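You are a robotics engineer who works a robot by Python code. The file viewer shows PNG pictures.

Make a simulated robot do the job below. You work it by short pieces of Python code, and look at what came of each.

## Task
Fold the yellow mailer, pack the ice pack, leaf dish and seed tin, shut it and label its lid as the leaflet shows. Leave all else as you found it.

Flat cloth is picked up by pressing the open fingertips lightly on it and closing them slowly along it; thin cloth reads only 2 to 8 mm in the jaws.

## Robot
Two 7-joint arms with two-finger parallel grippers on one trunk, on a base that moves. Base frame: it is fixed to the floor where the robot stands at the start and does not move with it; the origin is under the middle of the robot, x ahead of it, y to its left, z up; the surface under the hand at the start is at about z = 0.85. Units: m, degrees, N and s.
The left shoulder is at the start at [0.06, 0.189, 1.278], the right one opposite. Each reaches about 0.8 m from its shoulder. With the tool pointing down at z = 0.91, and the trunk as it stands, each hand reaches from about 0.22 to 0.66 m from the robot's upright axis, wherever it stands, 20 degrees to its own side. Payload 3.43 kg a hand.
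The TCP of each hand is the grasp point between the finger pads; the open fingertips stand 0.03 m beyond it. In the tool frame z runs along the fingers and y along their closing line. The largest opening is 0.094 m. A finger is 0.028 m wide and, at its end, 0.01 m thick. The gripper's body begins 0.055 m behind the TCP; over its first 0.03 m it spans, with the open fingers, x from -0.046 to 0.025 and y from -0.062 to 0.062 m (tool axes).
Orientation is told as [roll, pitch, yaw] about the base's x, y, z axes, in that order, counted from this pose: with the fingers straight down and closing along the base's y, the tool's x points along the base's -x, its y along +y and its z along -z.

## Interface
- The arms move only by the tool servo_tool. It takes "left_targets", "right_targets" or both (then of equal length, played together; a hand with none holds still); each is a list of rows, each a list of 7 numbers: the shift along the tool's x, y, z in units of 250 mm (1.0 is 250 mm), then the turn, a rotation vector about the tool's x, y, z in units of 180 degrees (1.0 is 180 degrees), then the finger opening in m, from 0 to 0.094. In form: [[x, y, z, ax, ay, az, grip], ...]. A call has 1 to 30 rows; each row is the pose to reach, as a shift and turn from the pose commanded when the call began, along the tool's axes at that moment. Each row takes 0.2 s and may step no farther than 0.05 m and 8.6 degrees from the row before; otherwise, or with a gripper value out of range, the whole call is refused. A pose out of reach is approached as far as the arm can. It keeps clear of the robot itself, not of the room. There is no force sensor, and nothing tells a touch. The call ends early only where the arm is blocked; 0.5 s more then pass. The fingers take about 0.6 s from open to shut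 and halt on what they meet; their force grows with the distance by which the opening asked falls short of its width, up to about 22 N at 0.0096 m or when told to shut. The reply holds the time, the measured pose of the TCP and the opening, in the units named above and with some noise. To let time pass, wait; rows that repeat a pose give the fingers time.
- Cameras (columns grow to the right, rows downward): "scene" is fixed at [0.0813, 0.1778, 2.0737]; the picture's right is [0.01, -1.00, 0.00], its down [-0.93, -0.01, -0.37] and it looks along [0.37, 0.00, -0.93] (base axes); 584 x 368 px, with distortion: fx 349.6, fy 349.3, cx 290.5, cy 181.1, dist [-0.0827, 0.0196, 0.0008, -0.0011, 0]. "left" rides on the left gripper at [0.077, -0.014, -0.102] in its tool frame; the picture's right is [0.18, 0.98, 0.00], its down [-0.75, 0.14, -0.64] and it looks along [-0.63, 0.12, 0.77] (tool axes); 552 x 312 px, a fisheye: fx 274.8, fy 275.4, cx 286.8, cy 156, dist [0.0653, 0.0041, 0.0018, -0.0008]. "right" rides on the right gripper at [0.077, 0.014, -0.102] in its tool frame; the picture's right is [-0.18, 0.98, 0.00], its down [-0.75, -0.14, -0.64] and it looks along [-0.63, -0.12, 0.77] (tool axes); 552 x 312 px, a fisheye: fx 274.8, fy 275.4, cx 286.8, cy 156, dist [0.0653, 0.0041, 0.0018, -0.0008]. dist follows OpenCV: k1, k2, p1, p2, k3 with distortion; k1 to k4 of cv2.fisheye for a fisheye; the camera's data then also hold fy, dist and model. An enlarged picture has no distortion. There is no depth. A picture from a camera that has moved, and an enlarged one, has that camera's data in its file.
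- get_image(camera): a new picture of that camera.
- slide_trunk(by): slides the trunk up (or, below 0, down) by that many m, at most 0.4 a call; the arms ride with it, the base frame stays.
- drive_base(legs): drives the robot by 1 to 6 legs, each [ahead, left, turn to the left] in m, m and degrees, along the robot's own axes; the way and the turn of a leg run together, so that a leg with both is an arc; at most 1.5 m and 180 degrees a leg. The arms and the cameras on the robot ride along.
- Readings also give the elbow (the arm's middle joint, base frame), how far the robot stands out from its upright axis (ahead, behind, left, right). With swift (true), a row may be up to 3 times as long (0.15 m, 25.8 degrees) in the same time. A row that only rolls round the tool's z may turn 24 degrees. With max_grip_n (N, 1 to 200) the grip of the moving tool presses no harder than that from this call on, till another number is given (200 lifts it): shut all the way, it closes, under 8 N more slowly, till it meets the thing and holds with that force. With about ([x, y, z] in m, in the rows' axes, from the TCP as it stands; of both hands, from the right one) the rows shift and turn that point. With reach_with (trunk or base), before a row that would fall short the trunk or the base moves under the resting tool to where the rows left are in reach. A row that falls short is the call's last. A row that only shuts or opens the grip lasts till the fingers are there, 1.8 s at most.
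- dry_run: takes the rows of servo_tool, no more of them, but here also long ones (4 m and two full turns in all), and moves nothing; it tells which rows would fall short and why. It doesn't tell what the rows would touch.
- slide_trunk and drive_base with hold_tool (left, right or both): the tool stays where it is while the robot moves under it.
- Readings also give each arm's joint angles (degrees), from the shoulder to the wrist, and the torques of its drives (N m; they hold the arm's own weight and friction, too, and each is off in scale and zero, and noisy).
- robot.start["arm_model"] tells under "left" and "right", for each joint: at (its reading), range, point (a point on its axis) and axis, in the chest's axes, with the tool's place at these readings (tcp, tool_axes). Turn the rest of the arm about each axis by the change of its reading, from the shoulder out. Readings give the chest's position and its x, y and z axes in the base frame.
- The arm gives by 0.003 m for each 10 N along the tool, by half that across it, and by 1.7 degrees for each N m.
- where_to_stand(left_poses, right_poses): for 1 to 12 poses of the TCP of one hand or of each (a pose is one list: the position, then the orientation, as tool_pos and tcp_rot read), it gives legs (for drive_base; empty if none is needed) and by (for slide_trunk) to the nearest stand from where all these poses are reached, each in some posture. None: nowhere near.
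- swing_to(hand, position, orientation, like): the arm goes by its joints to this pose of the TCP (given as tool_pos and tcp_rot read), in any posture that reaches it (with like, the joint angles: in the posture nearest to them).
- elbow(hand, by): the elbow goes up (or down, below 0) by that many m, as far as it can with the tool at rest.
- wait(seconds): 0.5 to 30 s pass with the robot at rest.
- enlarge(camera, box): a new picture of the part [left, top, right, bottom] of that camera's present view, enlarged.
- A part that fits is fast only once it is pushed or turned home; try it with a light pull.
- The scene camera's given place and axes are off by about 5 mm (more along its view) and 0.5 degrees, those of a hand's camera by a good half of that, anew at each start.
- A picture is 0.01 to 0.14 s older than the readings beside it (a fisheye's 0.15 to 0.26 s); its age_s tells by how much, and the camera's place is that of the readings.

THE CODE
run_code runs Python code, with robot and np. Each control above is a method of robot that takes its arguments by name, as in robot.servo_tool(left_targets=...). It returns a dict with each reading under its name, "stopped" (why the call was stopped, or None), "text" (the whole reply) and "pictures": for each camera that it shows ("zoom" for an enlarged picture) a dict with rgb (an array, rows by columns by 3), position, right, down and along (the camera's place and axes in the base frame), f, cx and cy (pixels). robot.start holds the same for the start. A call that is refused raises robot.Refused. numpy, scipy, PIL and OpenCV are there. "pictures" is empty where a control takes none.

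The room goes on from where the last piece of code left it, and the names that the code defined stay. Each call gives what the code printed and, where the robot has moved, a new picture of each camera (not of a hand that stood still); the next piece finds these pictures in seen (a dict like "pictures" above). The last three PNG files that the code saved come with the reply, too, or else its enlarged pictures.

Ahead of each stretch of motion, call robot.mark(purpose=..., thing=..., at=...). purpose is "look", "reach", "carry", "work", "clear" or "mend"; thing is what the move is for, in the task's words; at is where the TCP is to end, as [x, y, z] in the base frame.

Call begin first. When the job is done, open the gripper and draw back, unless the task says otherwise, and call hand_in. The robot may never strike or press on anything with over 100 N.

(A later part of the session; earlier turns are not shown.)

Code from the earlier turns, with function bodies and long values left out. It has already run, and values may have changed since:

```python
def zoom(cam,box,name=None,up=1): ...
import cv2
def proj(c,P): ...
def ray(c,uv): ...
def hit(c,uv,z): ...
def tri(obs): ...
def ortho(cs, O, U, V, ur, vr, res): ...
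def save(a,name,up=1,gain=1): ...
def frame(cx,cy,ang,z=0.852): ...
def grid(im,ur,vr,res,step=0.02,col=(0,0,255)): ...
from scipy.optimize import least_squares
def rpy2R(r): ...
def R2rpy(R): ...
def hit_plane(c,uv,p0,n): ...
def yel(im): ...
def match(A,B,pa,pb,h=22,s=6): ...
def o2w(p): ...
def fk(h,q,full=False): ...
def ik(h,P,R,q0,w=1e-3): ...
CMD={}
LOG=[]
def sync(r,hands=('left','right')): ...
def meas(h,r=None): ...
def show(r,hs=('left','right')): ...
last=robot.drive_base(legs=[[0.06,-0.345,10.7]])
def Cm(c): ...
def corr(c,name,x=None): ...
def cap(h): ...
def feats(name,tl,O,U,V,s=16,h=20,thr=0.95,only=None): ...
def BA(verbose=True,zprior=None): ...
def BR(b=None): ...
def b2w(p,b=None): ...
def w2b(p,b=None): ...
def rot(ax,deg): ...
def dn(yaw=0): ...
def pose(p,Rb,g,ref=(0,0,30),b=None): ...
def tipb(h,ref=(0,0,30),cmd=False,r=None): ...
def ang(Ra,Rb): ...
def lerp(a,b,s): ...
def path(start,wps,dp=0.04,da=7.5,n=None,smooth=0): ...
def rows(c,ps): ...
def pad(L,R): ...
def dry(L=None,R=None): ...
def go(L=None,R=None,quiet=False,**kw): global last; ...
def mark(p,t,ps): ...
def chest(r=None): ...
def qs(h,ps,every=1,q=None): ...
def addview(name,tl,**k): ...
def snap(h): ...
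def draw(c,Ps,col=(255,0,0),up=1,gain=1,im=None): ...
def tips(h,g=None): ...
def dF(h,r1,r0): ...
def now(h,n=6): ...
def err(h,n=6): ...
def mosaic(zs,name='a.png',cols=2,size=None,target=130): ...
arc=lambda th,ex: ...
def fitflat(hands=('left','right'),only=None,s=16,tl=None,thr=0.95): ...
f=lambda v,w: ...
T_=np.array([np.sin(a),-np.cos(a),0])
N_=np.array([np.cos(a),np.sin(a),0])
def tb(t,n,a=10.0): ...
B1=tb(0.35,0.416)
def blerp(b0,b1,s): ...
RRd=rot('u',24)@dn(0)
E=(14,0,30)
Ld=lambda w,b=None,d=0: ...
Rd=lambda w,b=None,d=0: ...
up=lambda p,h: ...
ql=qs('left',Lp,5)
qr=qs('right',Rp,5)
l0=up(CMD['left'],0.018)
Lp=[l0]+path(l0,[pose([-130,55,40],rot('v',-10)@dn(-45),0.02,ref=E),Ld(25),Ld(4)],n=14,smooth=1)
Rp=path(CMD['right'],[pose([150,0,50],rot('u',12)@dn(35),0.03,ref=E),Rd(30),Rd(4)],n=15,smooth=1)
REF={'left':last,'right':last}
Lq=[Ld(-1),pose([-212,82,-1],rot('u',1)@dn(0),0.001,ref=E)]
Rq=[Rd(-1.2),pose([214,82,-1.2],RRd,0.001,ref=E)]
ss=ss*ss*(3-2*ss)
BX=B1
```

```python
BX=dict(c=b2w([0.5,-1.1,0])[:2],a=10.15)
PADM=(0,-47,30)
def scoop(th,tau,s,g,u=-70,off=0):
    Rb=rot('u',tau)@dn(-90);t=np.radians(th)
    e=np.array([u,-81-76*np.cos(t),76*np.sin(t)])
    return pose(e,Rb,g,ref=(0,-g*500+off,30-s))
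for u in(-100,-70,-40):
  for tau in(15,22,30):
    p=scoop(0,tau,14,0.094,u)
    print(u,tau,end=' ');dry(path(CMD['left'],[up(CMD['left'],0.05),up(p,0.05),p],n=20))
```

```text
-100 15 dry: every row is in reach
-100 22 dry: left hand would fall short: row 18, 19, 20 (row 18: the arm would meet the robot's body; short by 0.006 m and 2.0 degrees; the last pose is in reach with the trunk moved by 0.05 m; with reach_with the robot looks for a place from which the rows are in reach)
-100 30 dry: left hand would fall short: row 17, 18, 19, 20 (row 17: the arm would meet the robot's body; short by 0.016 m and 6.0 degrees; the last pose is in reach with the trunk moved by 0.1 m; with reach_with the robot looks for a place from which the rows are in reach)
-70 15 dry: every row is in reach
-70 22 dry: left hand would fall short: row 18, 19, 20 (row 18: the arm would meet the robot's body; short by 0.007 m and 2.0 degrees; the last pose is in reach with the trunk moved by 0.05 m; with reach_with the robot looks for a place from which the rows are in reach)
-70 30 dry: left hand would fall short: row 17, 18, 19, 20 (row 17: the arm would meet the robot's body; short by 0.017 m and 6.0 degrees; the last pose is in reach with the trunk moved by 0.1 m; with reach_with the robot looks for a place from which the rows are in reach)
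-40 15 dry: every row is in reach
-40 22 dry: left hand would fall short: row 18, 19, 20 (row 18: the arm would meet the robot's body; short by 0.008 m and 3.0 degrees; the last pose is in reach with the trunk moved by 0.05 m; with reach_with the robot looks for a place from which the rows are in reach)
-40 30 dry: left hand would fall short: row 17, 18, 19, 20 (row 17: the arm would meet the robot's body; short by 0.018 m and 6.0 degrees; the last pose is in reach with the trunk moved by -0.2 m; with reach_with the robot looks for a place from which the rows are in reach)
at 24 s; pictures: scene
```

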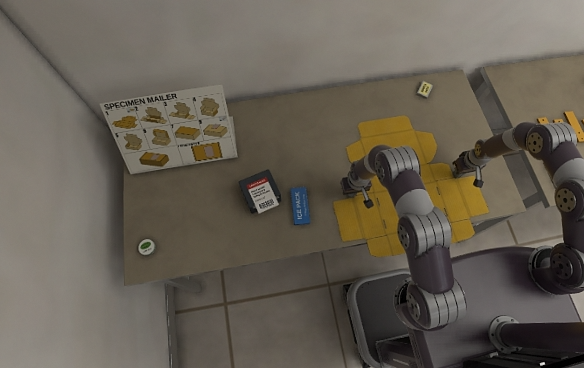

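```python
UL=-50
def inv(phi,tau,s,g,rad=238,off=0):
    t=np.radians(phi);e=np.array([UL,81-rad*np.cos(t),rad*np.sin(t)])
    return pose(e,rot('u',tau)@dn(-90),g,ref=(0,-g*500+off,30-s))
Rhold=lambda w:pose([65,190,w],dn(90),0.04)
l0=up(CMD['left'],0.015);r0=up(CMD['right'],0.015)
Lp=[l0]+path(l0,[pose([-140,-40,45],rot('u',8)@dn(-45),0.06),inv(0,18,-15,0.094,off=5)],n=13,smooth=2)+[inv(0,18,5,0.094,off=5),inv(0,18,20,0.094,off=4)]
Rp=[r0]+path(r0,[pose([130,150,35],dn(50),0.03),Rhold(10)],n=13,smooth=2)+[Rhold(2),Rhold(-3)]
print(len(Lp),len(Rp));dry(Lp,Rp)
A1=[inv(ph,18,20+ph*0.2,0.094,rad=238-min(4,1.5+ph*.5)) for ph in(0,2,5,10,16,23,30,37)]
A2=[inv(ph,18-max(0,ph-60)*0.3,30,0.094-min(0.054,(ph-37)*0.0015),rad=236) for ph in(44,51,58,65,72,79,86,92)]
dry([Lp[7],Lp[-1]]+A1+A2,[Rp[7],Rp[-1]]);ql=qs('left',Lp,5);qr=qs('right',Rp,5);qs('left',A1+A2,3,ql)
```

```text
16 16
dry: left hand would fall short: row 14, 15 (row 14: the arm would meet the robot's body; short by 0.011 m and 4.0 degrees; another posture of the arm reaches the last pose; with reach_with the robot looks for a place from which the rows are in reach)
dry: every row is in reach
left 0 [ 2. 62. 18. 83. -0. 16. -3.] 0.0 0.0
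left 5 [ -8.  21.  71.  79. -30.   3.   3.] 0.0 0.0
left 10 [ -30.    3.   94.   79. -136.   11.   96.] 0.0 0.0
left 15 [ -46.   17.   94.   72. -141.   21.   97.] 0.0 0.0
right 0 [ 5. 57. 27. 80.  1. 15. -5.] 0.0 0.0
right 5 [ -3.  61.  21.  72.   0.  25. -31.] 0.0 0.0
right 10 [ -9.  71.  14.  59.   0.  36. -59.] 0.0 0.0
right 15 [-13.  83.   8.  46.   0.  43. -77.] 0.0 0.0
left 0 [ -45.   17.   93.   72. -141.   20.   96.] 0.0 0.0
left 3 [ -43.    9.   88.   83. -139.   19.   92.] 0.0 0.0
left 6 [ -39.    5.   69.  102. -131.   15.   78.] 0.0 0.0
left 9 [ -33.   14.   39.  117. -118.   11.   59.] 0.0 0.0
left 12 [-26.  38.  -6. 129. -43.   9. -23.] 0.0 0.0
left 15 [-20.  49. -13. 108.  -6.  28. -65.] 0.0 0.0
at 24 s; pictures: scene
```

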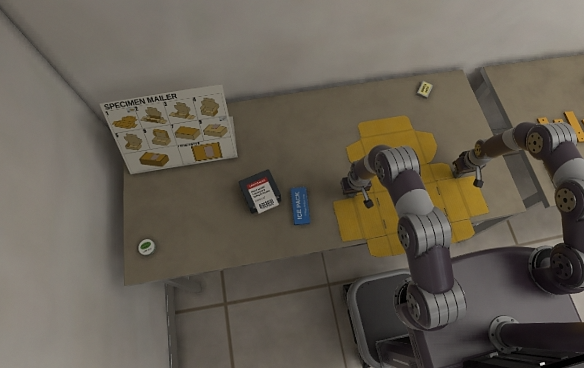

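```python
def inv(phi,tau,s,g,rad=238,off=0,lv=0):
    t=np.radians(phi);e=np.array([UL,81-rad*np.cos(t),rad*np.sin(t)])
    return pose(e,rot('u',tau)@rot('v',lv)@dn(-90),g,ref=(0,-g*500+off,30-s))
for UL,tau,lv,mid in((-50,15,0,0),(-50,18,0,0),(-50,17,-10,0),(-70,16,0,4),(-90,17,0,0),(-50,14,0,6)):
    Lp=[l0]+path(l0,[pose([-140,-40,40],rot('u',mid)@dn(-45),0.06),inv(0,tau-4,-12,0.094,off=5,lv=lv)],n=13,smooth=2)+[inv(0,tau-2,5,0.094,off=5,lv=lv),inv(0,tau,19,0.094,off=4,lv=lv)]
    print(UL,tau,lv,mid,end=' ');dry(Lp+[inv(ph,tau,20,0.094,rad=235,lv=lv) for ph in(0,5,10,16,23,30)],Rp)
```

```text
-50 15 0 0 dry: every row is in reach
-50 18 0 0 dry: every row is in reach
-50 17 -10 0 dry: every row is in reach
-70 16 0 4 dry: every row is in reach
-90 17 0 0 dry: every row is in reach
-50 14 0 6 dry: every row is in reach
at 24 s; pictures: scene
```

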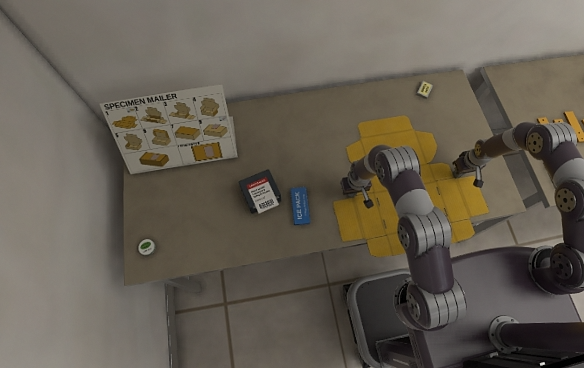

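```python
UL=-50;tau=17
Lp=[l0]+path(l0,[pose([-140,-40,40],dn(-45),0.06),inv(0,tau-4,-12,0.094,off=6)],n=13,smooth=2)+[inv(0,tau-2,5,0.094,off=6),inv(0,tau,20,0.094,off=4)]
r=dry(Lp,Rp);assert 'every row' in r['text']
mark('reach','yellow mailer front wall',Lp[-1])
go(Lp,Rp);REF['left']=last
print(tipb('left',PADM),tipb('right'))
mosaic([zoom('left',[100,30,280,210]),snap('right')],size=450)
```

```text
dry: every row is in reach
t 28.4 stopped None chest z 1.2814
  left [ 0.3423 -0.245   0.8706] [17.0, -0.1, -80.0] gap 0.0939 err [-1.4 -0.2 -1.5] [-0.1 -0.  -0.2] 
     q [-44.6, 56.8, 36.0, 113.4, 18.2, -40.1, -61.6] tq [0.89, -12.15, -3.9, 0.6, -0.01, -0.35, 0.02]
  right [ 0.6667 -0.3046  0.8822] [0.1, 0.0, 100.6] gap 0.0413 err [-1.2 -1.   5.2] [-0.   0.1  0.5] 
     q [-12.8, 82.5, 8.7, 46.0, -0.1, 42.8, -77.1] tq [0.13, -13.29, -6.2, -0.43, 0.08, -0.93, 0.01]
[ -50.1179 -156.3886  -21.8305] [ 65.7381 188.5543   2.2   ]
at 28 s; pictures: scene, right, left, a.png
```

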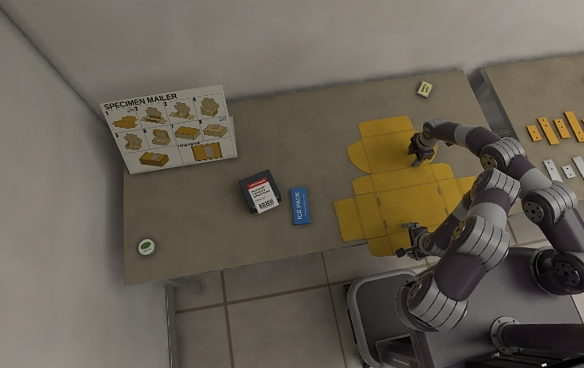

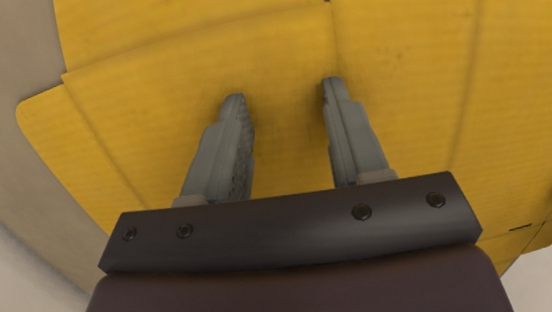

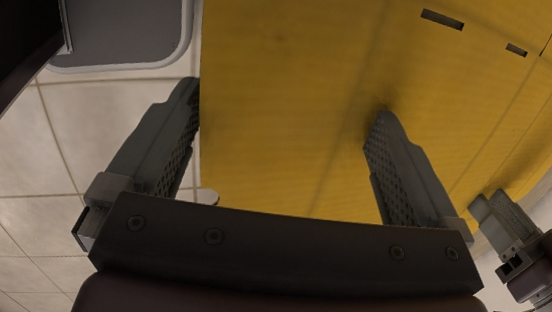

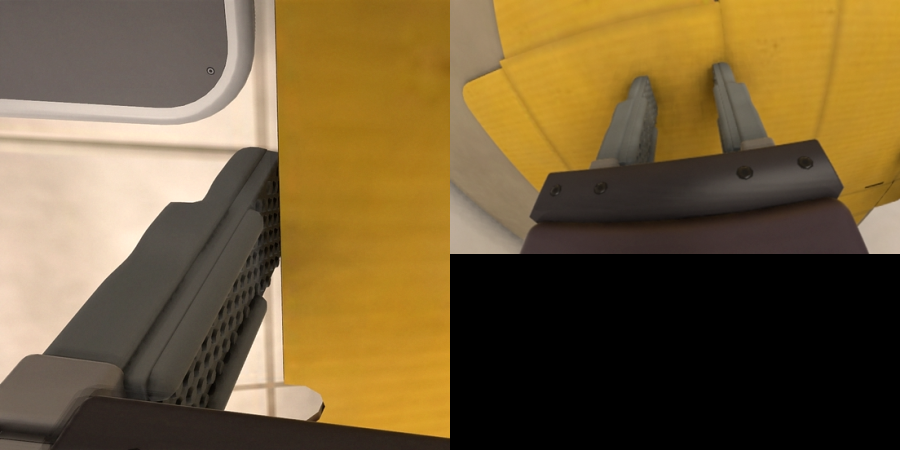

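```python
A1=[inv(ph,17,20+ph*0.2,0.094,rad=238-min(4.5,2+ph*.6)) for ph in(0,1.5,4,8,13,19,25,31,37)]
r=dry(A1);assert 'every row' in r['text']
mark('work','yellow mailer back wall crease',A1[-1])
go(A1)
print(tipb('left',PADM),tipb('right'))
save(zoom('scene',[320,100,500,270])['rgb'],'a.png',1.2,1.5)
```

```text
dry: every row is in reach
t 30.7 stopped None chest z 1.281
  left [ 0.3967 -0.2319  1.0081] [16.2, 0.1, -80.4] gap 0.094 err [-3.6  2.8  1.3] [-0.   0.8 -0.5] 
     q [-35.0, 32.8, 22.3, 130.2, 26.2, -20.7, -82.0] tq [0.48, -12.07, -9.77, -5.17, 0.0, -2.48, 0.27]
[ -53.8316 -101.1179  116.1787] [ 65.2165 191.8128   2.1005]
at 31 s; pictures: scene, left, a.png
```

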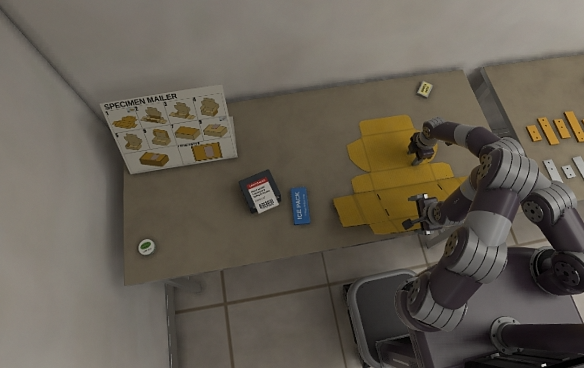

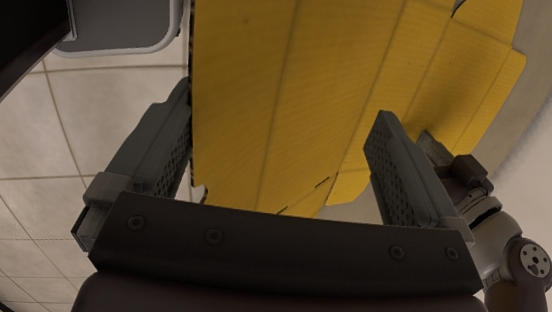

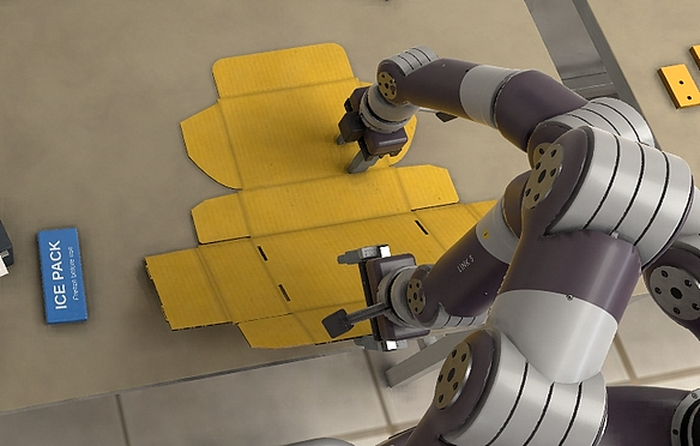

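```python
def mir(p): return [(-a,b) for a,b in p]
earB=[(121.5,84),(194,84.5),(198.5,88.5),(198.5,139.6),(174,152),(121.5,155.5)]
wing=[(113.5,160),(124,162),(135,168),(147,179),(159,192),(170,208),(181.5,227),(181.5,286),(113.5,309)]
side=[(124,-82),(202,-82),(202,82),(124,82)];strip=[(202,-78.5),(208,-78.5),(208,78.5),(202,78.5)];inner=[(208,-78.5),(283,-75.4),(283,75.4),(208,78.5)]
PAN={'base':(None,None,None,[(-124,-81),(124,-81),(124,81),(-124,81)]),
'F':('base',(0,-81),(-1,0,0),[(-122,-81),(-122,-157),(-10,-157),(-7,-149),(0,-146.5),(7,-149),(10,-157),(122,-157),(122,-81)]),
'B':('base',(0,81),(1,0,0),[(-122,81),(122,81),(122,158),(-122,158)]),
'lid':('B',(0,158),(1,0,0),[(-114,158),(114,158),(114,316.4),(-114,316.4)]),
'tuck':('lid',(0,316.4),(1,0,0),[(-109,316.4),(109,316.4),(109,368),(103,381),(90,387),(-90,387),(-103,381),(-109,368)])}
for sg,n in((1,'R'),(-1,'L')):
    m=(lambda p:p) if sg>0 else mir;ax=(0,-sg,0)
    PAN['eB'+n]=('B',(121.5*sg,0),ax,m(earB));PAN['eF'+n]=('F',(121.5*sg,0),ax,m([(a,-b) for a,b in earB]))
    PAN['w'+n]=('lid',(113.5*sg,0),ax,m(wing));PAN['S'+n]=('base',(124*sg,0),ax,m(side));PAN['s'+n]=('S'+n,(202*sg,0),ax,m(strip));PAN['I'+n]=('s'+n,(208*sg,0),ax,m(inner))
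def xf(S):
    T={};Rb=rot('w',S.get('yaw',0))@rot('u',S.get('pitch',0))@rot('v',S.get('roll',0));pv=np.array([0,S.get('pv',81),1.])
    T['base']=(Rb,pv-Rb@pv+np.array([S.get('du',0),S.get('dv',0),S.get('dw',0)]))
    for k,(par,h,ax,pl) in PAN.items():
        if par is None: continue
        R,t=T[par];Rh=rot(ax,S.get(k,0));hp=np.array([h[0],h[1],1.]);T[k]=(R@Rh,t+R@(hp-Rh@hp))
    return T
def ppt(S,k,p,T=None):
    R,t=(T or xf(S))[k];p=np.atleast_2d(np.array(p,float))
    if p.shape[1]==2: p=np.c_[p,np.ones(len(p))]
    return p@R.T+t
def overlay(c,name,S,up=1,gain=None,col=(255,0,0),keys=None,b=None):
    c=corr(c,name);a=c['rgb'].astype(float);gain=gain or min(3,max(0.8,135/np.percentile(a.mean(2),70)))
    im=np.clip(a*gain,0,255).astype(np.uint8)
    if up!=1: im=cv2.resize(im,None,fx=up,fy=up,interpolation=cv2.INTER_CUBIC)
    T=xf(S)
    for k in keys or PAN:
        P=ppt(S,k,PAN[k][3],T);P=np.vstack([np.linspace(a_,b_,max(2,int(np.linalg.norm(b_-a_)/4))) for a_,b_ in zip(P,np.roll(P,-1,0))])
        W=b2w(P,b);ok=(W-c['position'])@c['along']>0.01
        for uv in proj(c,W[ok]) if ok.any() else []:
            if abs(uv).max()<5000: cv2.circle(im,tuple(int(round(x)) for x in (uv+.5)*up-.5),1,col,-1)
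    return im
def fit(S,free,obs,pri=None,b=None):
    # obs: (camera dict, name, pixel, panel, point on panel)
    cs=[corr(o[0],o[1]) for o in obs];rs=[ray(c,o[2]) for c,o in zip(cs,obs)]
    def f(x):
        s=dict(S);s.update(zip(free,x));T=xf(s);out=[]
        for (o,d),ob in zip(rs,obs): out.append(np.cross(b2w(ppt(s,ob[3],ob[4],T)[0],b)-o,d)*1000)
        return np.r_[np.concatenate(out),[(x[i]-S.get(k,0))/(pri or {}).get(k,40) for i,k in enumerate(free)]]
    r=least_squares(f,[S.get(k,0) for k in free]);s=dict(S);s.update(zip(free,map(float,r.x)))
    print({k:round(s[k],1) for k in free},'res',np.linalg.norm(r.fun[:3*len(obs)].reshape(-1,3),axis=1).round(1));return s
ST=dict(pitch=-37,B=37,dv=3)
zs=zoom('scene',[325,110,465,245]);zl=zoom('left',[150,0,530,230])
mosaic([overlay(zs,'scene',ST,up=2)],'a.png',cols=1);mosaic([overlay(zl,'left',ST,up=1.6)],'b.png',cols=1)
```

```text
at 31 s; pictures: a.png, b.png
```

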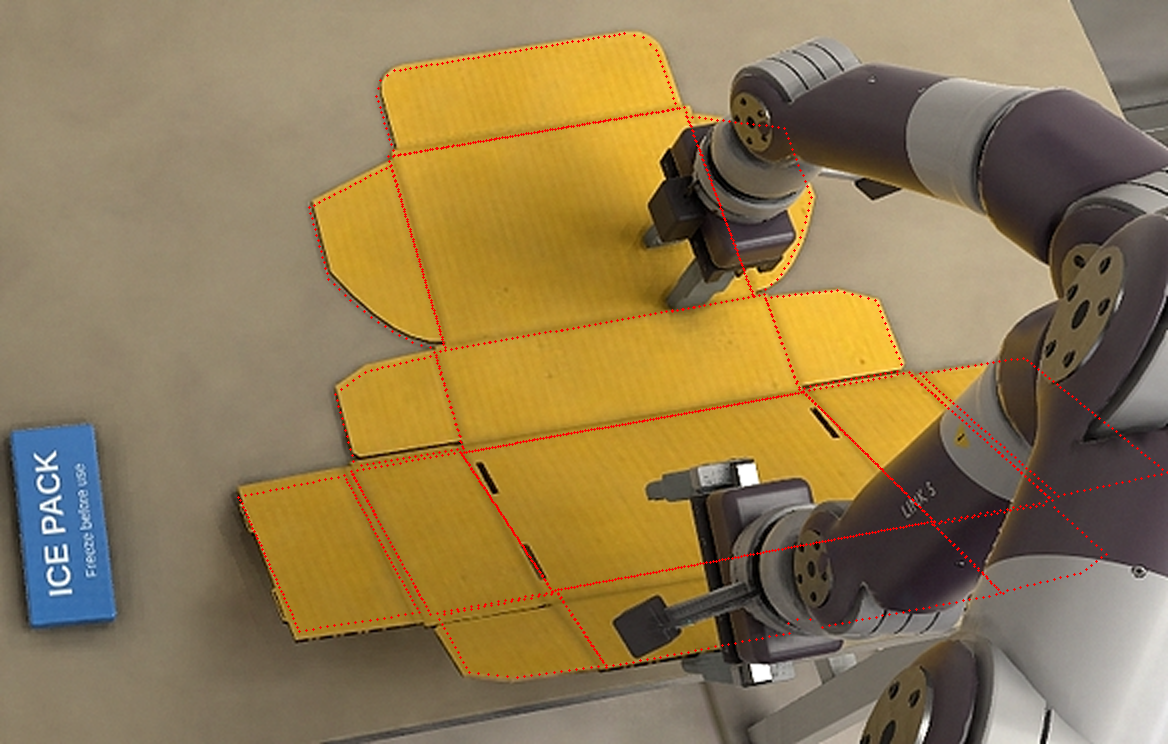

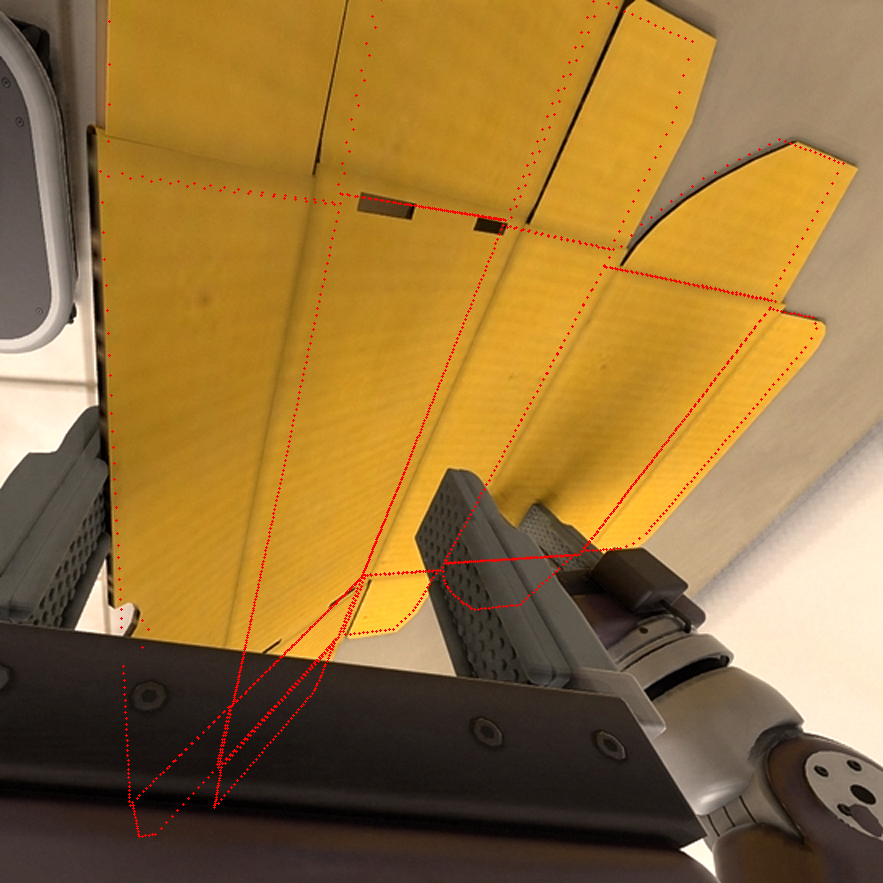

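```python
px=lambda p,s:(np.array(p)+.5)/s-.5
obs=[(zl,'left',px(p,1.6),k,q_) for p,k,q_ in(((97,127),'F',(-122,-157,2)),((316,173),'base',(-123,-83,2)),((529,222),'base',(-123,83,2)),((621,265),'B',(-116,159,2)),((716,39),'eBL',(-198.5,139.6,2)),((857,166),'wL',(-181.5,286,2)))]
obs+=[(zs,'scene',px(p,2),k,q_) for p,k,q_ in(((237,486),'IL',(-283,75.4,2)),((296,638),'IL',(-283,-75.4,2)),((464,675),'eFL',(-198.5,-139.6,2)),((461,444),'base',(-123,83,2)),((311,202),'wL',(-181.5,286,2)),((905,370),'eBR',(197,85,2)))]
ST=fit(ST,['du','dv','dw','yaw','pitch','B','F','SL','lid'],obs)
print(ppt(ST,'F',(UL,-157,1)),dF('left',last,REF['left']))
print(last['right_joint torques'],last['left_joint torques'])
```

```text
{'du': -2.1, 'dv': 1.8, 'dw': 11.4, 'yaw': -0.9, 'pitch': -31.7, 'B': 29.1, 'F': 12.1, 'SL': 0.3, 'lid': 1.5} res [1.1 0.4 1.9 0.7 0.8 0.5 0.5 1.  1.1 0.7 0.7 2. ]
[[ -54.9817 -109.0347  150.2134]] [ 5.2803 11.9648 -9.1972]
[-1.0, -11.5, -4.3, 0.96, 0.57, 0.66, 0.04] [0.48, -12.07, -9.77, -5.17, 0.0, -2.48, 0.27]
at 31 s; pictures: none, as the robot has not moved
```

```python
BX=dict(c=b2w([0,2,0])[:2],a=BX['a'])
A2=[inv(ph,17-max(0,ph-55)*0.25,28,0.094-min(0.05,max(0,ph-45)*0.0012),rad=239) for ph in(41,47,54,61,68,75,82,88,93)]
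r=dry(A2);assert 'every row' in r['text']
mark('work','yellow mailer back wall crease',A2[-1])
go(A2)
print(tipb('left',PADM),tipb('right'),last['right_joint torques'])
zs=zoom('scene',[325,100,465,235]);zl=snap('left')
ST=dict(pitch=-90,B=90,F=8)
mosaic([overlay(zs,'scene',ST,up=1.6)],'a.png',cols=1);mosaic([overlay(zl,'left',ST,up=1.6)],'b.png',cols=1)
```

```text
dry: left hand would fall short: row 5, 6, 7, 8, 9 (row 5: the arm can't take that pose from this posture; short by 0.019 m and 1.0 degrees; another posture of the arm reaches the last pose; with reach_with the robot looks for a place from which the rows are in reach)
Traceback (most recent call last):
  File "code35", line 3, in <module>
    r=dry(A2);assert 'every row' in r['text']
                     ^^^^^^^^^^^^^^^^^^^^^^^^
AssertionError
at 31 s; pictures: scene
```

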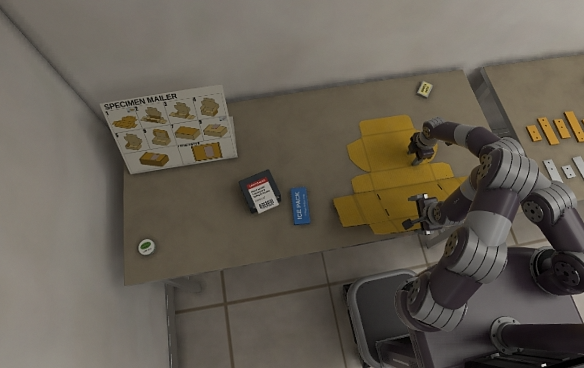

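```python
def mkA2(lv,t1): return [inv(ph,17+(t1-17)*(ph-37)/56,28,0.094-min(0.05,max(0,ph-45)*0.0012),rad=239,lv=lv*min(1,(ph-37)/12)) for ph in(41,47,54,61,68,75,82,88,93)]
for lv,t1 in((-8,8),(-6,8),(-10,12),(-5,4)):
    A2=mkA2(lv,t1);print(lv,t1,end=' ');dry(A2)
qs('left',mkA2(-8,8))
```

```text
-8 8 dry: left hand would fall short: row 8, 9 (row 8: joint 5 at its end (1 is at the shoulder); short by 0.012 m and 1.0 degrees; another posture of the arm reaches the last pose; with reach_with the robot looks for a place from which the rows are in reach)
-6 8 dry: every row is in reach
-10 12 dry: every row is in reach
-5 4 dry: every row is in reach
left 0 [-32.  30.  22. 130.  20. -18. -79.] 0.0 0.0
left 1 [-27.  27.  20. 129.   3. -14. -68.] 0.0 0.0
left 2 [-24.  29.  14. 130. -13.  -8. -55.] 0.0 0.0
left 3 [-22.  38.  -6. 136. -48.  -4. -21.] 0.0 0.0
left 4 [ -20.   41.  -12.  133. -142.   -6.   71.] 0.0 0.0
left 5 [ -19.   42.  -13.  127. -159.  -12.   87.] 0.0 0.0
left 6 [ -18.   44.  -12.  120. -163.  -18.   90.] 0.2 0.2
left 7 [ -16.   46.  -12.  114. -163.  -22.   90.] 0.7 1.0
left 8 [ -15.   49.  -12.  108. -163.  -26.   89.] 1.1 1.7
at 31 s; pictures: scene
```

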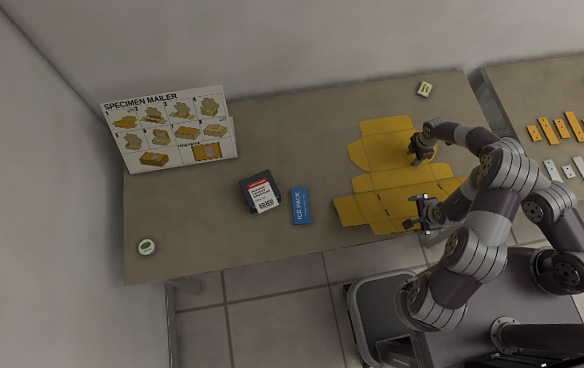

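```python
A2=mkA2(-5,6)
r=dry(A2);assert 'every row' in r['text']
mark('work','yellow mailer back wall crease',A2[-1])
go(A2)
print(tipb('left',PADM),tipb('right'),last['right_joint torques'])
zs=zoom('scene',[325,100,465,235]);zl=snap('left')
ST=dict(pitch=-90,B=90,F=8)
mosaic([overlay(zs,'scene',ST,up=1.6)],'a.png',cols=1);mosaic([overlay(zl,'left',ST,up=1.6)],'b.png',cols=1)
```

```text
dry: every row is in reach
t 33.3 stopped None chest z 1.2798
  left [ 0.5752 -0.2022  1.0923] [5.9, -5.1, -80.5] gap 0.0444 err [-0.8  0.9 -0.7] [-0.1  0.1 -0.1] 
     q [-16.8, 43.9, -1.5, 99.8, 6.4, 30.9, -79.5] tq [1.33, -14.98, -8.93, -4.17, -0.02, -0.53, -0.07]
[-48.5978  70.8847 207.7649] [ 65.1826 189.8583   2.1002] [-0.26, -11.05, -4.28, 1.03, 0.24, 0.48, 0.0]
at 33 s; pictures: scene, left, a.png, b.png
```

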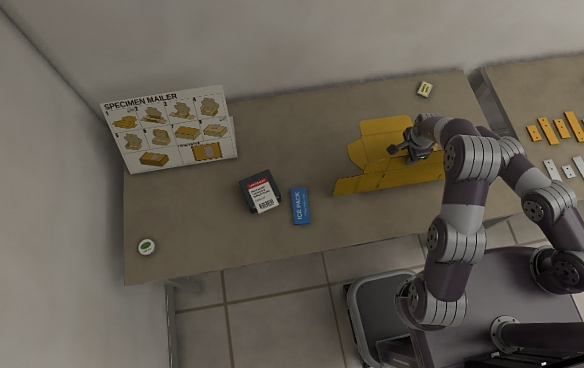

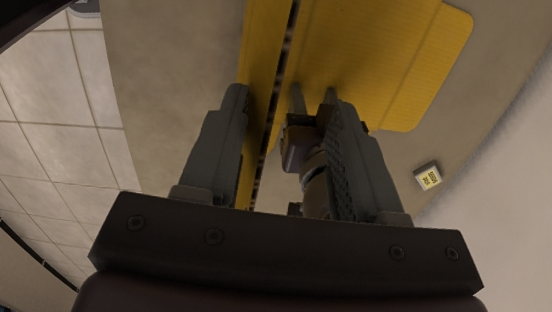

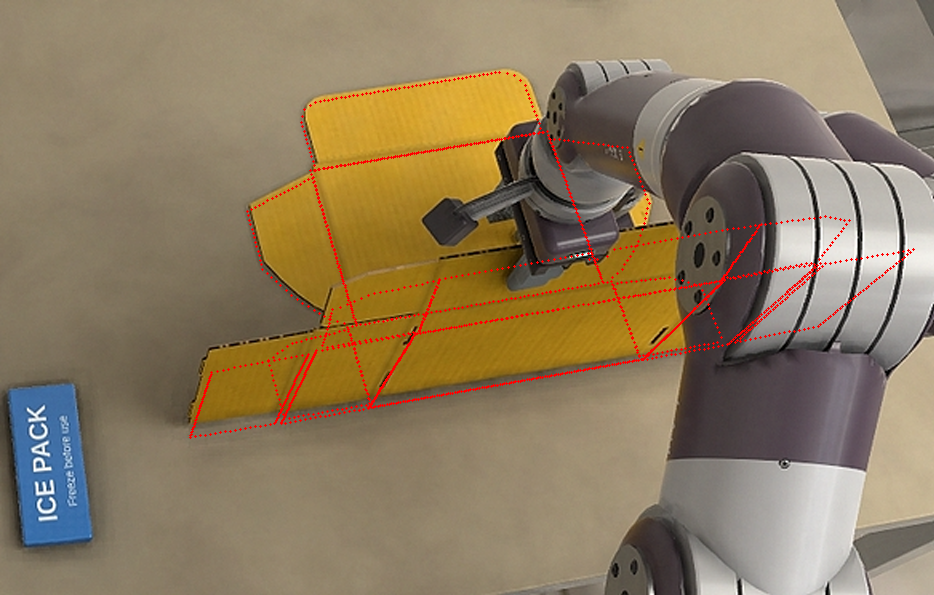

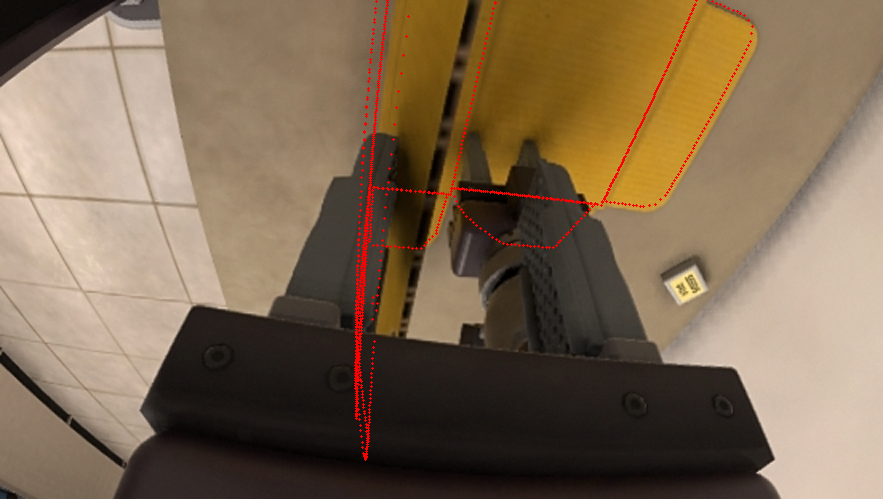

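```python
obs=[(zs,'scene',px(p,1.6),k,q_) for p,k,q_ in(((189,425),'IL',(-283,75.4,0)),((209,348),'IL',(-283,-75.4,1)),((440,257),'F',(-122,-157,1)),((331,288),'eFL',(-198.5,-139.6,1)),((322,326),'SL',(-202,-82,1)),((248,207),'wL',(-181.5,286,2)),((312,165),'lid',(-114,316.4,2)),((660,334),'base',(118.5,43,0)),((412,336),'base',(-118.5,-43,0)),((385,382),'base',(-118.5,43,0)))]
def fit(S,free,obs,pri=None,b=None,extra=None):
    cs=[corr(o[0],o[1]) for o in obs];rs=[ray(c,o[2]) for c,o in zip(cs,obs)]
    def f(x):
        s=dict(S);s.update(zip(free,x));T=xf(s);out=[]
        for (o,d),ob in zip(rs,obs): out.append(np.cross(b2w(ppt(s,ob[3],ob[4],T)[0],b)-o,d)*1000)
        return np.r_[np.concatenate(out),[(x[i]-S.get(k,0))/(pri or {}).get(k,40) for i,k in enumerate(free)],extra(s) if extra else []]
    r=least_squares(f,[S.get(k,0) for k in free]);s=dict(S);s.update(zip(free,map(float,r.x)))
    print({k:round(s[k],1) for k in free},'res',np.linalg.norm(r.fun[:3*len(obs)].reshape(-1,3),axis=1).round(1));return s
ex=lambda s:np.r_[(ppt(s,'lid',[(0,170),(0,310)])[:,2]-1)*3,(ppt(s,'F',(UL,-130,0))[0,1]-95.7)]
ST=fit(ST,['du','dv','dw','yaw','pitch','B','F','lid'],obs,extra=ex)
print(ppt(ST,'F',(UL,-157,1)),ppt(ST,'lid',(0,158,1)))
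mosaic([overlay(zs,'scene',ST,up=1.2),overlay(snap('right'),'right',ST,up=1.2)],'a.png',cols=2)
```

```text
{'du': -0.0, 'dv': 2.9, 'dw': 14.5, 'yaw': -0.7, 'pitch': -92.3, 'B': 81.5, 'F': 5.0, 'lid': 10.9} res [0.9 1.  0.7 1.2 5.1 0.8 1.6 0.4 1.2 3. ]
[[-49.8222 100.7297 252.7456]] [[  0.9458 159.4758   1.0165]]
at 33 s; pictures: a.png
```

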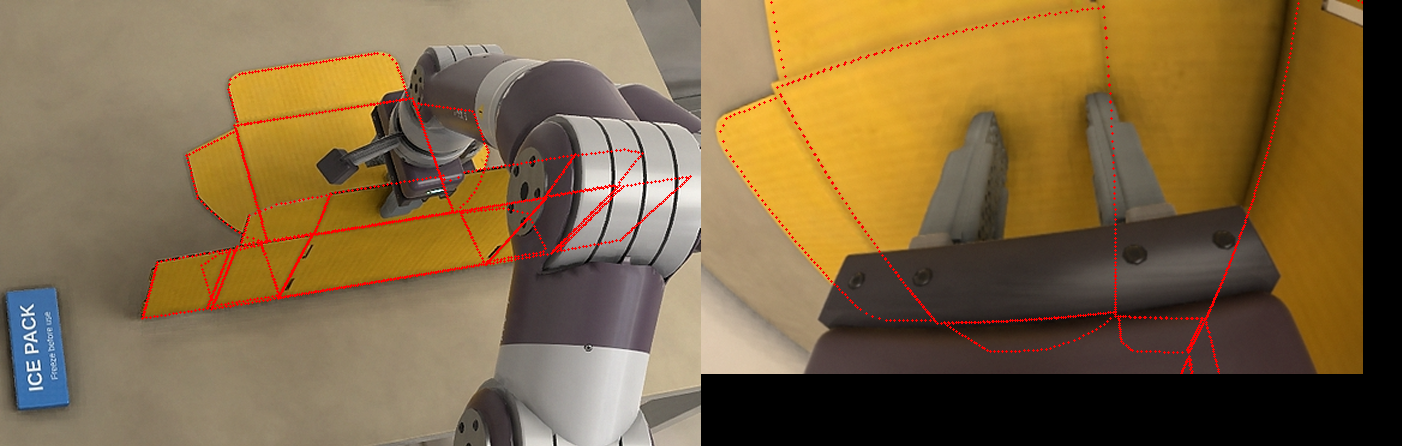

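```python
RLp=rot('u',5)@rot('v',-5)@dn(-90)
p_end=pose([-48,96.5,208],RLp,0.0)
c0=tuple(CMD['left']);ps=[lerp(c0,p_end,s) for s in(.3,.65,1,1,1)]
for i,g in enumerate((0.044,0.030,0.016,0.004,0.0)): ps[i]=(ps[i][0],ps[i][1],g)
mark('work','yellow mailer front wall',p_end)
go(ps)
print(tipb('left'))
zs=zoom('scene',[325,100,465,235]);zl=snap('left')
ST['F']=-6
mosaic([overlay(zs,'scene',ST,up=1.6)],'a.png',cols=1)
```

```text
t 40.0 stopped None chest z 1.2798
  left [ 0.5539 -0.2061  1.0881] [5.0, -5.1, -80.7] gap 0.008 err [-1.   0.3  0.3] [-0.1 -0.  -0.4] 
     q [-17.5, 41.6, 0.1, 103.8, 7.1, 28.4, -79.8] tq [1.24, -13.82, -9.36, -4.67, 0.0, -0.68, 0.16]
[-48.4039  95.5052 208.3325]
at 40 s; pictures: scene, left, a.png
```

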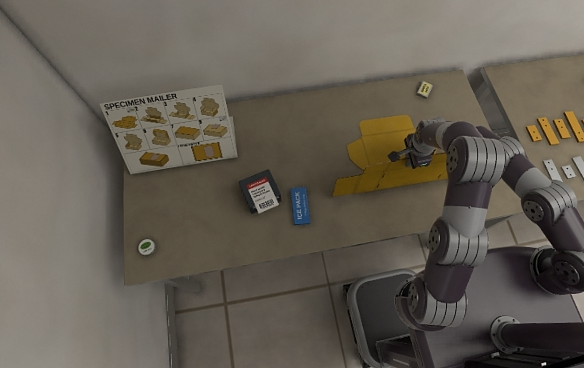

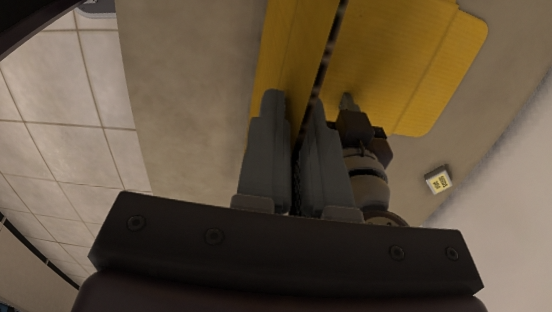

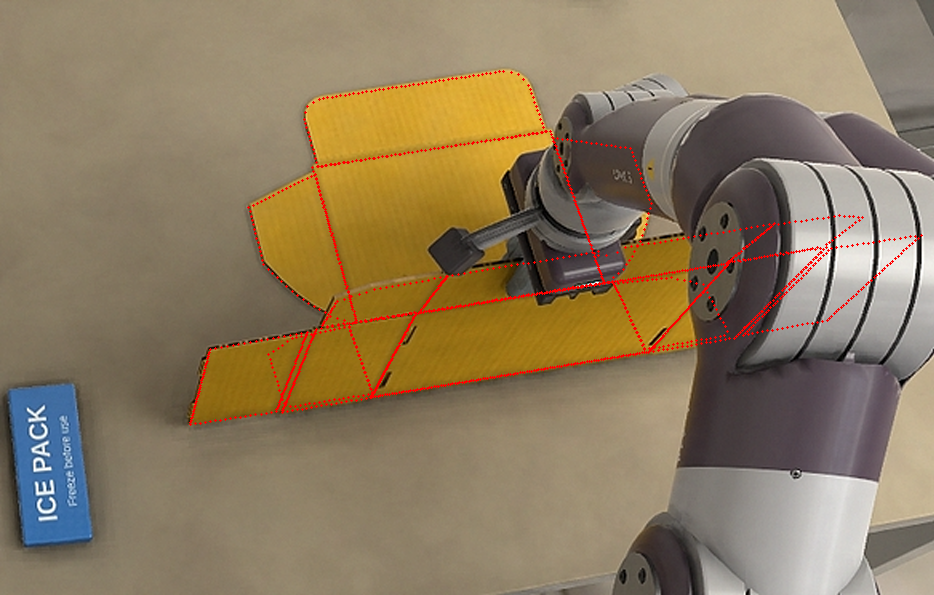

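```python
z1=zoom('left',[225,70,365,220]);z2=zoom('scene',[370,130,430,180])
mosaic([z1,z2],size=560)
```

```text
at 40 s; pictures: a.png
```

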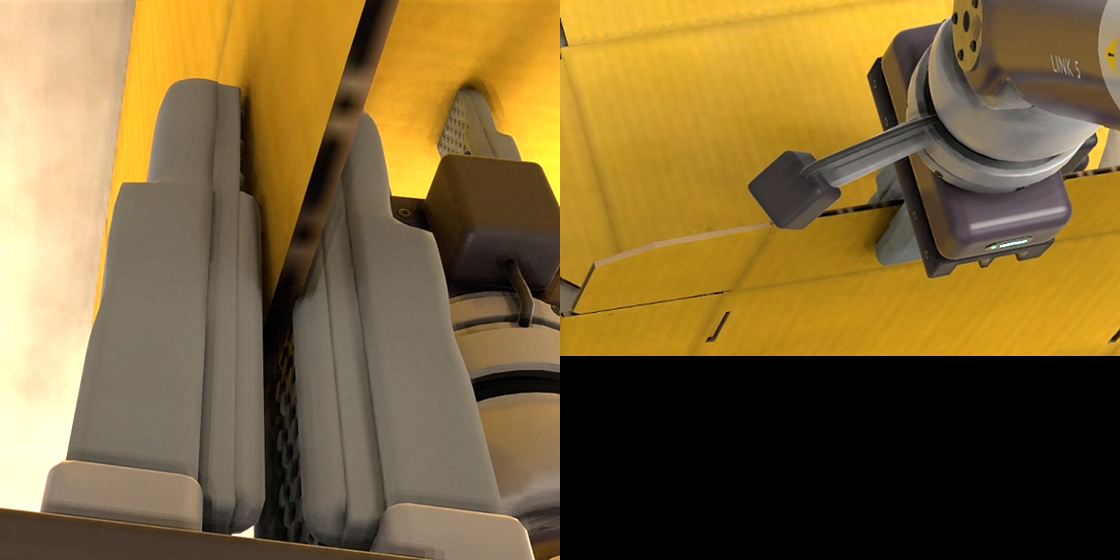

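```python
last=robot.wait(seconds=0.5);LOG.append(last);show(last)
zs=zoom('scene',[325,100,465,235]);
mosaic([overlay(zs,'scene',ST,up=2,keys=['lid'])[280:560,200:900]],'a.png',cols=1)
```

```text
t 40.5 stopped None chest z 1.2798
  left [ 0.5539 -0.2061  1.0881] [5.0, -5.1, -80.7] gap 0.008 err [-1.   0.3  0.3] [-0.1 -0.  -0.4] 
     q [-17.5, 41.6, 0.1, 103.8, 7.1, 28.4, -79.8] tq [1.47, -14.25, -9.14, -4.77, 0.03, -0.66, 0.16]
  right [ 0.6696 -0.3035  0.8821] [-0.2, 0.0, 100.7] gap 0.0396 err [1.7 0.1 5.1] [ 0.  -0.2  0.6] 
     q [-12.8, 82.6, 8.7, 45.9, -0.1, 42.7, -77.2] tq [-0.09, -11.45, -4.27, 0.58, 0.24, 0.35, 0.0]
at 41 s; pictures: scene, a.png
```

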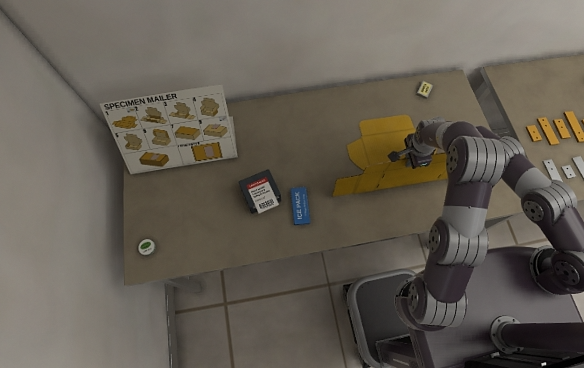

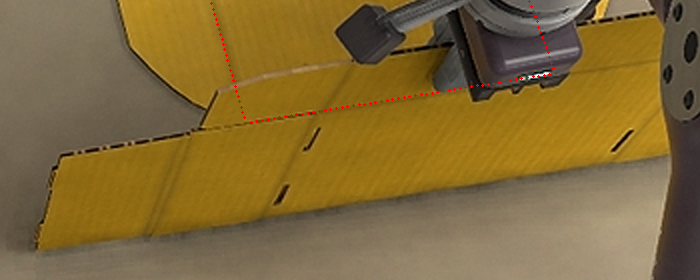

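```python
def grip(phi,tau,off=3.5,r=193,hv=84,hw=0.0):
    t=np.radians(phi);return pose([-48,hv-r*np.cos(t)+off,hw+r*np.sin(t)],rot('u',tau)@rot('v',-5)@dn(-90),0.0)
ps=[grip(93,3,hw=10),grip(94,2,hw=4),grip(96,0,hw=0),grip(99,-2,hw=-1),grip(102,-4,hw=-1),grip(104,-5,hw=-1)]
r=dry(ps);assert 'every row' in r['text']
mark('work','yellow mailer back wall crease',ps[-1])
go(ps);print(last['right_joint torques'])
zs=zoom('scene',[325,100,465,235])
ST=dict(pitch=-104,B=104,dv=3,yaw=-.7)
mosaic([overlay(zs,'scene',ST,up=1.6)],'a.png',cols=1)
```

```text
dry: every row is in reach
t 42.2 stopped None chest z 1.2798
  left [ 0.5986 -0.1984  1.0699] [-5.1, -5.1, -79.7] gap 0.0083 err [1.4 0.4 3.9] [-0.1  0.1 -0.3] 
     q [-14.8, 56.6, -4.7, 82.6, 8.1, 49.4, -81.4] tq [1.88, -11.4, -6.59, -2.8, -0.23, -0.47, 0.18]
[0.13, -10.83, -4.22, 0.88, 0.09, 0.45, 0.02]
at 42 s; pictures: scene, left, a.png
```

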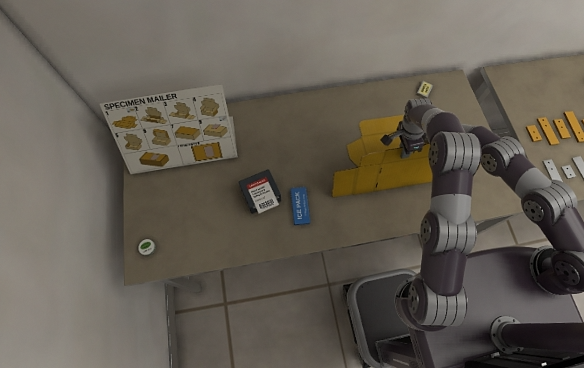

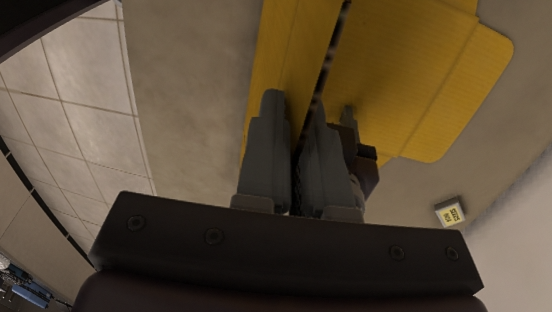

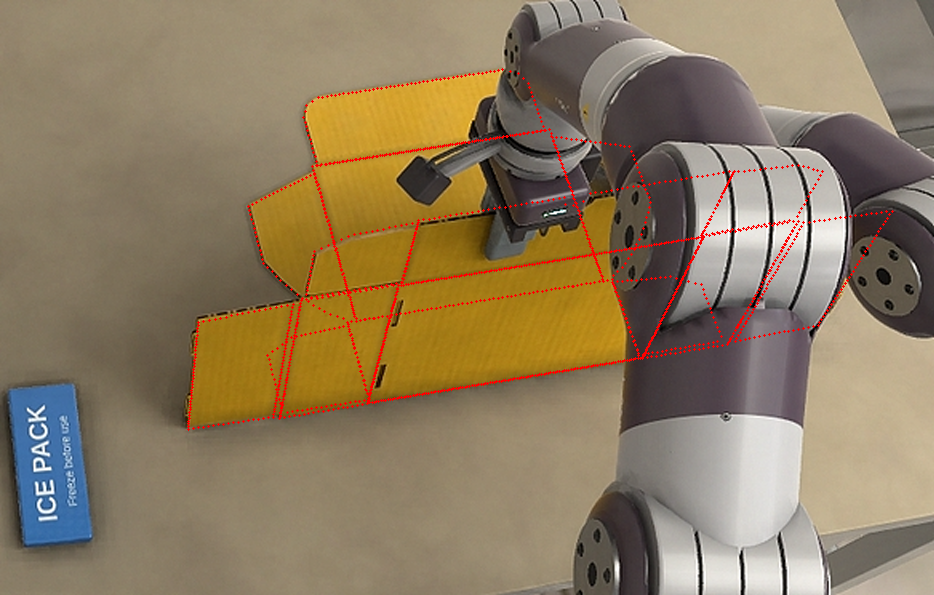

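```python
Lp=[grip(99,-3,off=2.5,hw=1.5),grip(93,-1,off=1,hw=2.5),grip(88,2,off=0,hw=3),grip(86,4,off=0,hw=3)]
r0=tuple(CMD['right']);r1=up(r0,0.02)
Rw=pose([285,150,45],dn(90),0.001)
Rp=[r0,r0,up(r0,0.006),r1]+path(r1,[pose([170,185,45],dn(90),0.02),Rw],n=7,smooth=1)
r=dry(Lp,Rp);assert 'every row' in r['text']
mark('clear','yellow mailer lid',Rp[-1])
go(Lp,Rp)
zs=zoom('scene',[325,100,465,235])
ST=dict(pitch=-86,B=86,dv=3,yaw=-.7,dw=1)
mosaic([overlay(zs,'scene',ST,up=1.4)],'a.png',cols=1)
```

```text
dry: every row is in reach
t 45.3 stopped None chest z 1.28
  left [ 0.5301 -0.2111  1.0761] [4.1, -5.2, -80.3] gap 0.0073 err [ 0.2 -0.2  0.8] [-0.2 -0.1 -0.1] 
     q [-18.4, 39.0, 3.3, 108.1, 8.9, 24.0, -80.5] tq [0.96, -12.74, -8.38, -3.71, -0.01, -0.26, 0.01]
  right [ 0.6698 -0.5262  0.9247] [0.2, -0.1, 100.5] gap 0.0 err [ 0.5  0.7 -0.3] [0.1 0.2 0.4] 
     q [12.2, 64.0, 18.2, 64.4, 0.0, 33.5, -101.9] tq [0.64, -17.61, -8.45, -1.11, -0.09, 0.05, 0.06]
at 45 s; pictures: scene, right, left, a.png
```

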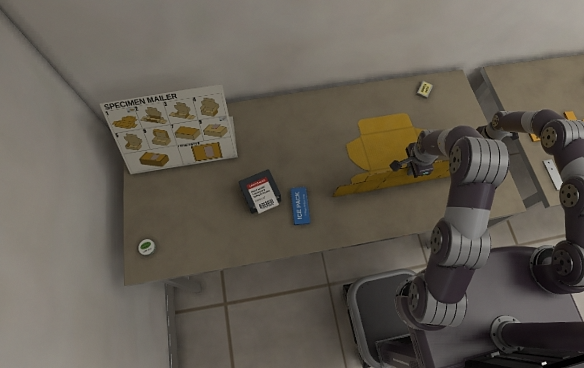

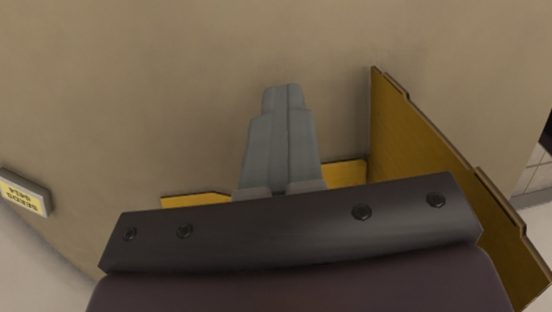

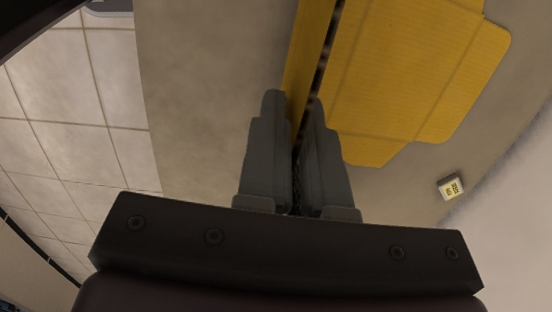

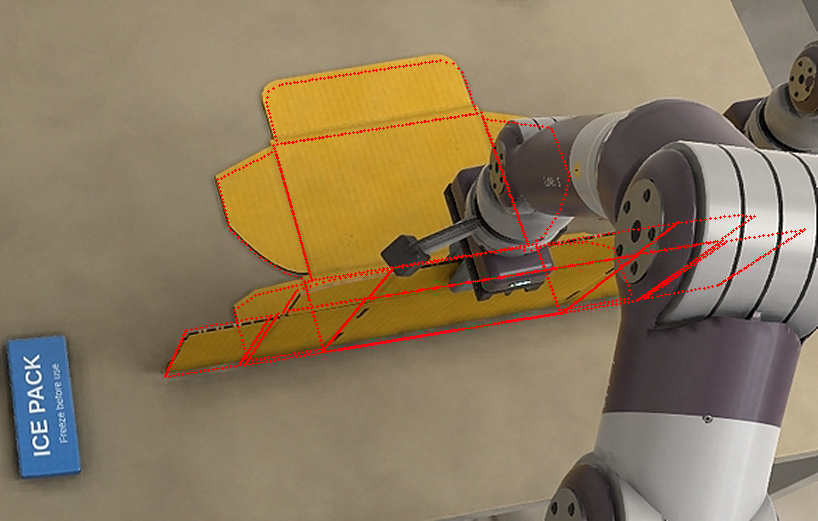

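```python
def low(phi,tau,hv,hw=0.5,lv=-5,d=33.5):
    t=np.radians(phi);a=np.radians(tau)
    return pose([-48,hv-162*np.cos(t)-d*np.sin(a),1+hw+162*np.sin(t)+d*np.cos(a)],rot('u',tau)@rot('v',lv)@dn(-90),0.0)
def mklow(tm):
    K=[(81,9,86),(75,15,89),(69,20,93),(63,min(25,tm),97),(57,tm,101),(50,tm-1,105),(43,tm-3,108),(36,tm-6,111),(29,tm-9,113),(22,tm-13,114),(15,tm-17,115),(9,max(4,tm-21),115),(4,3,115),(1,1,115),(0,0,115)]
    return [low(*k) for k in K]
for tm in(28,24,21):
    ps=mklow(tm);print(tm,end=' ');dry(ps)
qs('left',mklow(24),2)
```

```text
28 dry: every row is in reach
24 dry: every row is in reach
21 dry: every row is in reach
left 0 [-20.  35.   6. 115.   7.  14. -78.] 0.0 0.0
left 2 [-25.  28.  15. 126.  21. -10. -87.] 0.0 0.0
left 4 [-29.  28.  21. 130.  17. -23. -80.] 0.0 0.0
left 6 [-30.  30.  23. 129.  14. -24. -75.] 0.0 0.0
left 8 [-29.  35.  24. 125.   7. -21. -70.] 0.0 0.0
left 10 [-26.  43.  23. 119.  -7. -13. -58.] 0.0 0.0
left 12 [-25.  51.  19. 116. -18. -11. -48.] 0.0 0.0
left 14 [-24.  57.  11. 117. -32.  -9. -34.] 0.0 0.0
at 45 s; pictures: scene
```

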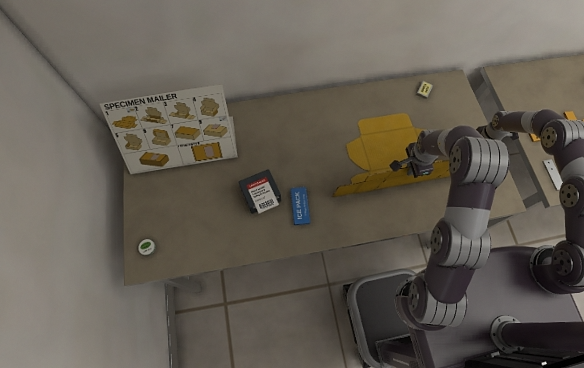

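```python
ps=mklow(26);r=dry(ps);assert 'every row' in r['text']
mark('work','yellow mailer front and back walls',ps[-1])
go(ps)
BX=dict(c=b2w([0,34,0])[:2],a=BX['a']-0.3)
zs=zoom('scene',[325,90,495,245])
ST=dict(B=88,F=90)
mosaic([overlay(zs,'scene',ST,up=1.8)],'a.png',cols=1)
mosaic([overlay(snap('left'),'left',ST,up=1.2),overlay(snap('right'),'right',ST,up=1.2)],'b.png')
```

```text
dry: every row is in reach
t 49.5 stopped None chest z 1.2837
  left [ 0.4171 -0.2293  0.9134] [0.7, -5.0, -80.1] gap 0.0079 err [ 0.9  1.9 -1.5] [ 0.1 -0.7 -0.2] 
     q [-24.1, 32.5, 56.5, 86.4, -113.0, -4.7, 46.5] tq [1.16, -10.43, -6.3, -0.9, 0.05, -0.54, 0.06]
at 49 s; pictures: scene, left, a.png, b.png
```

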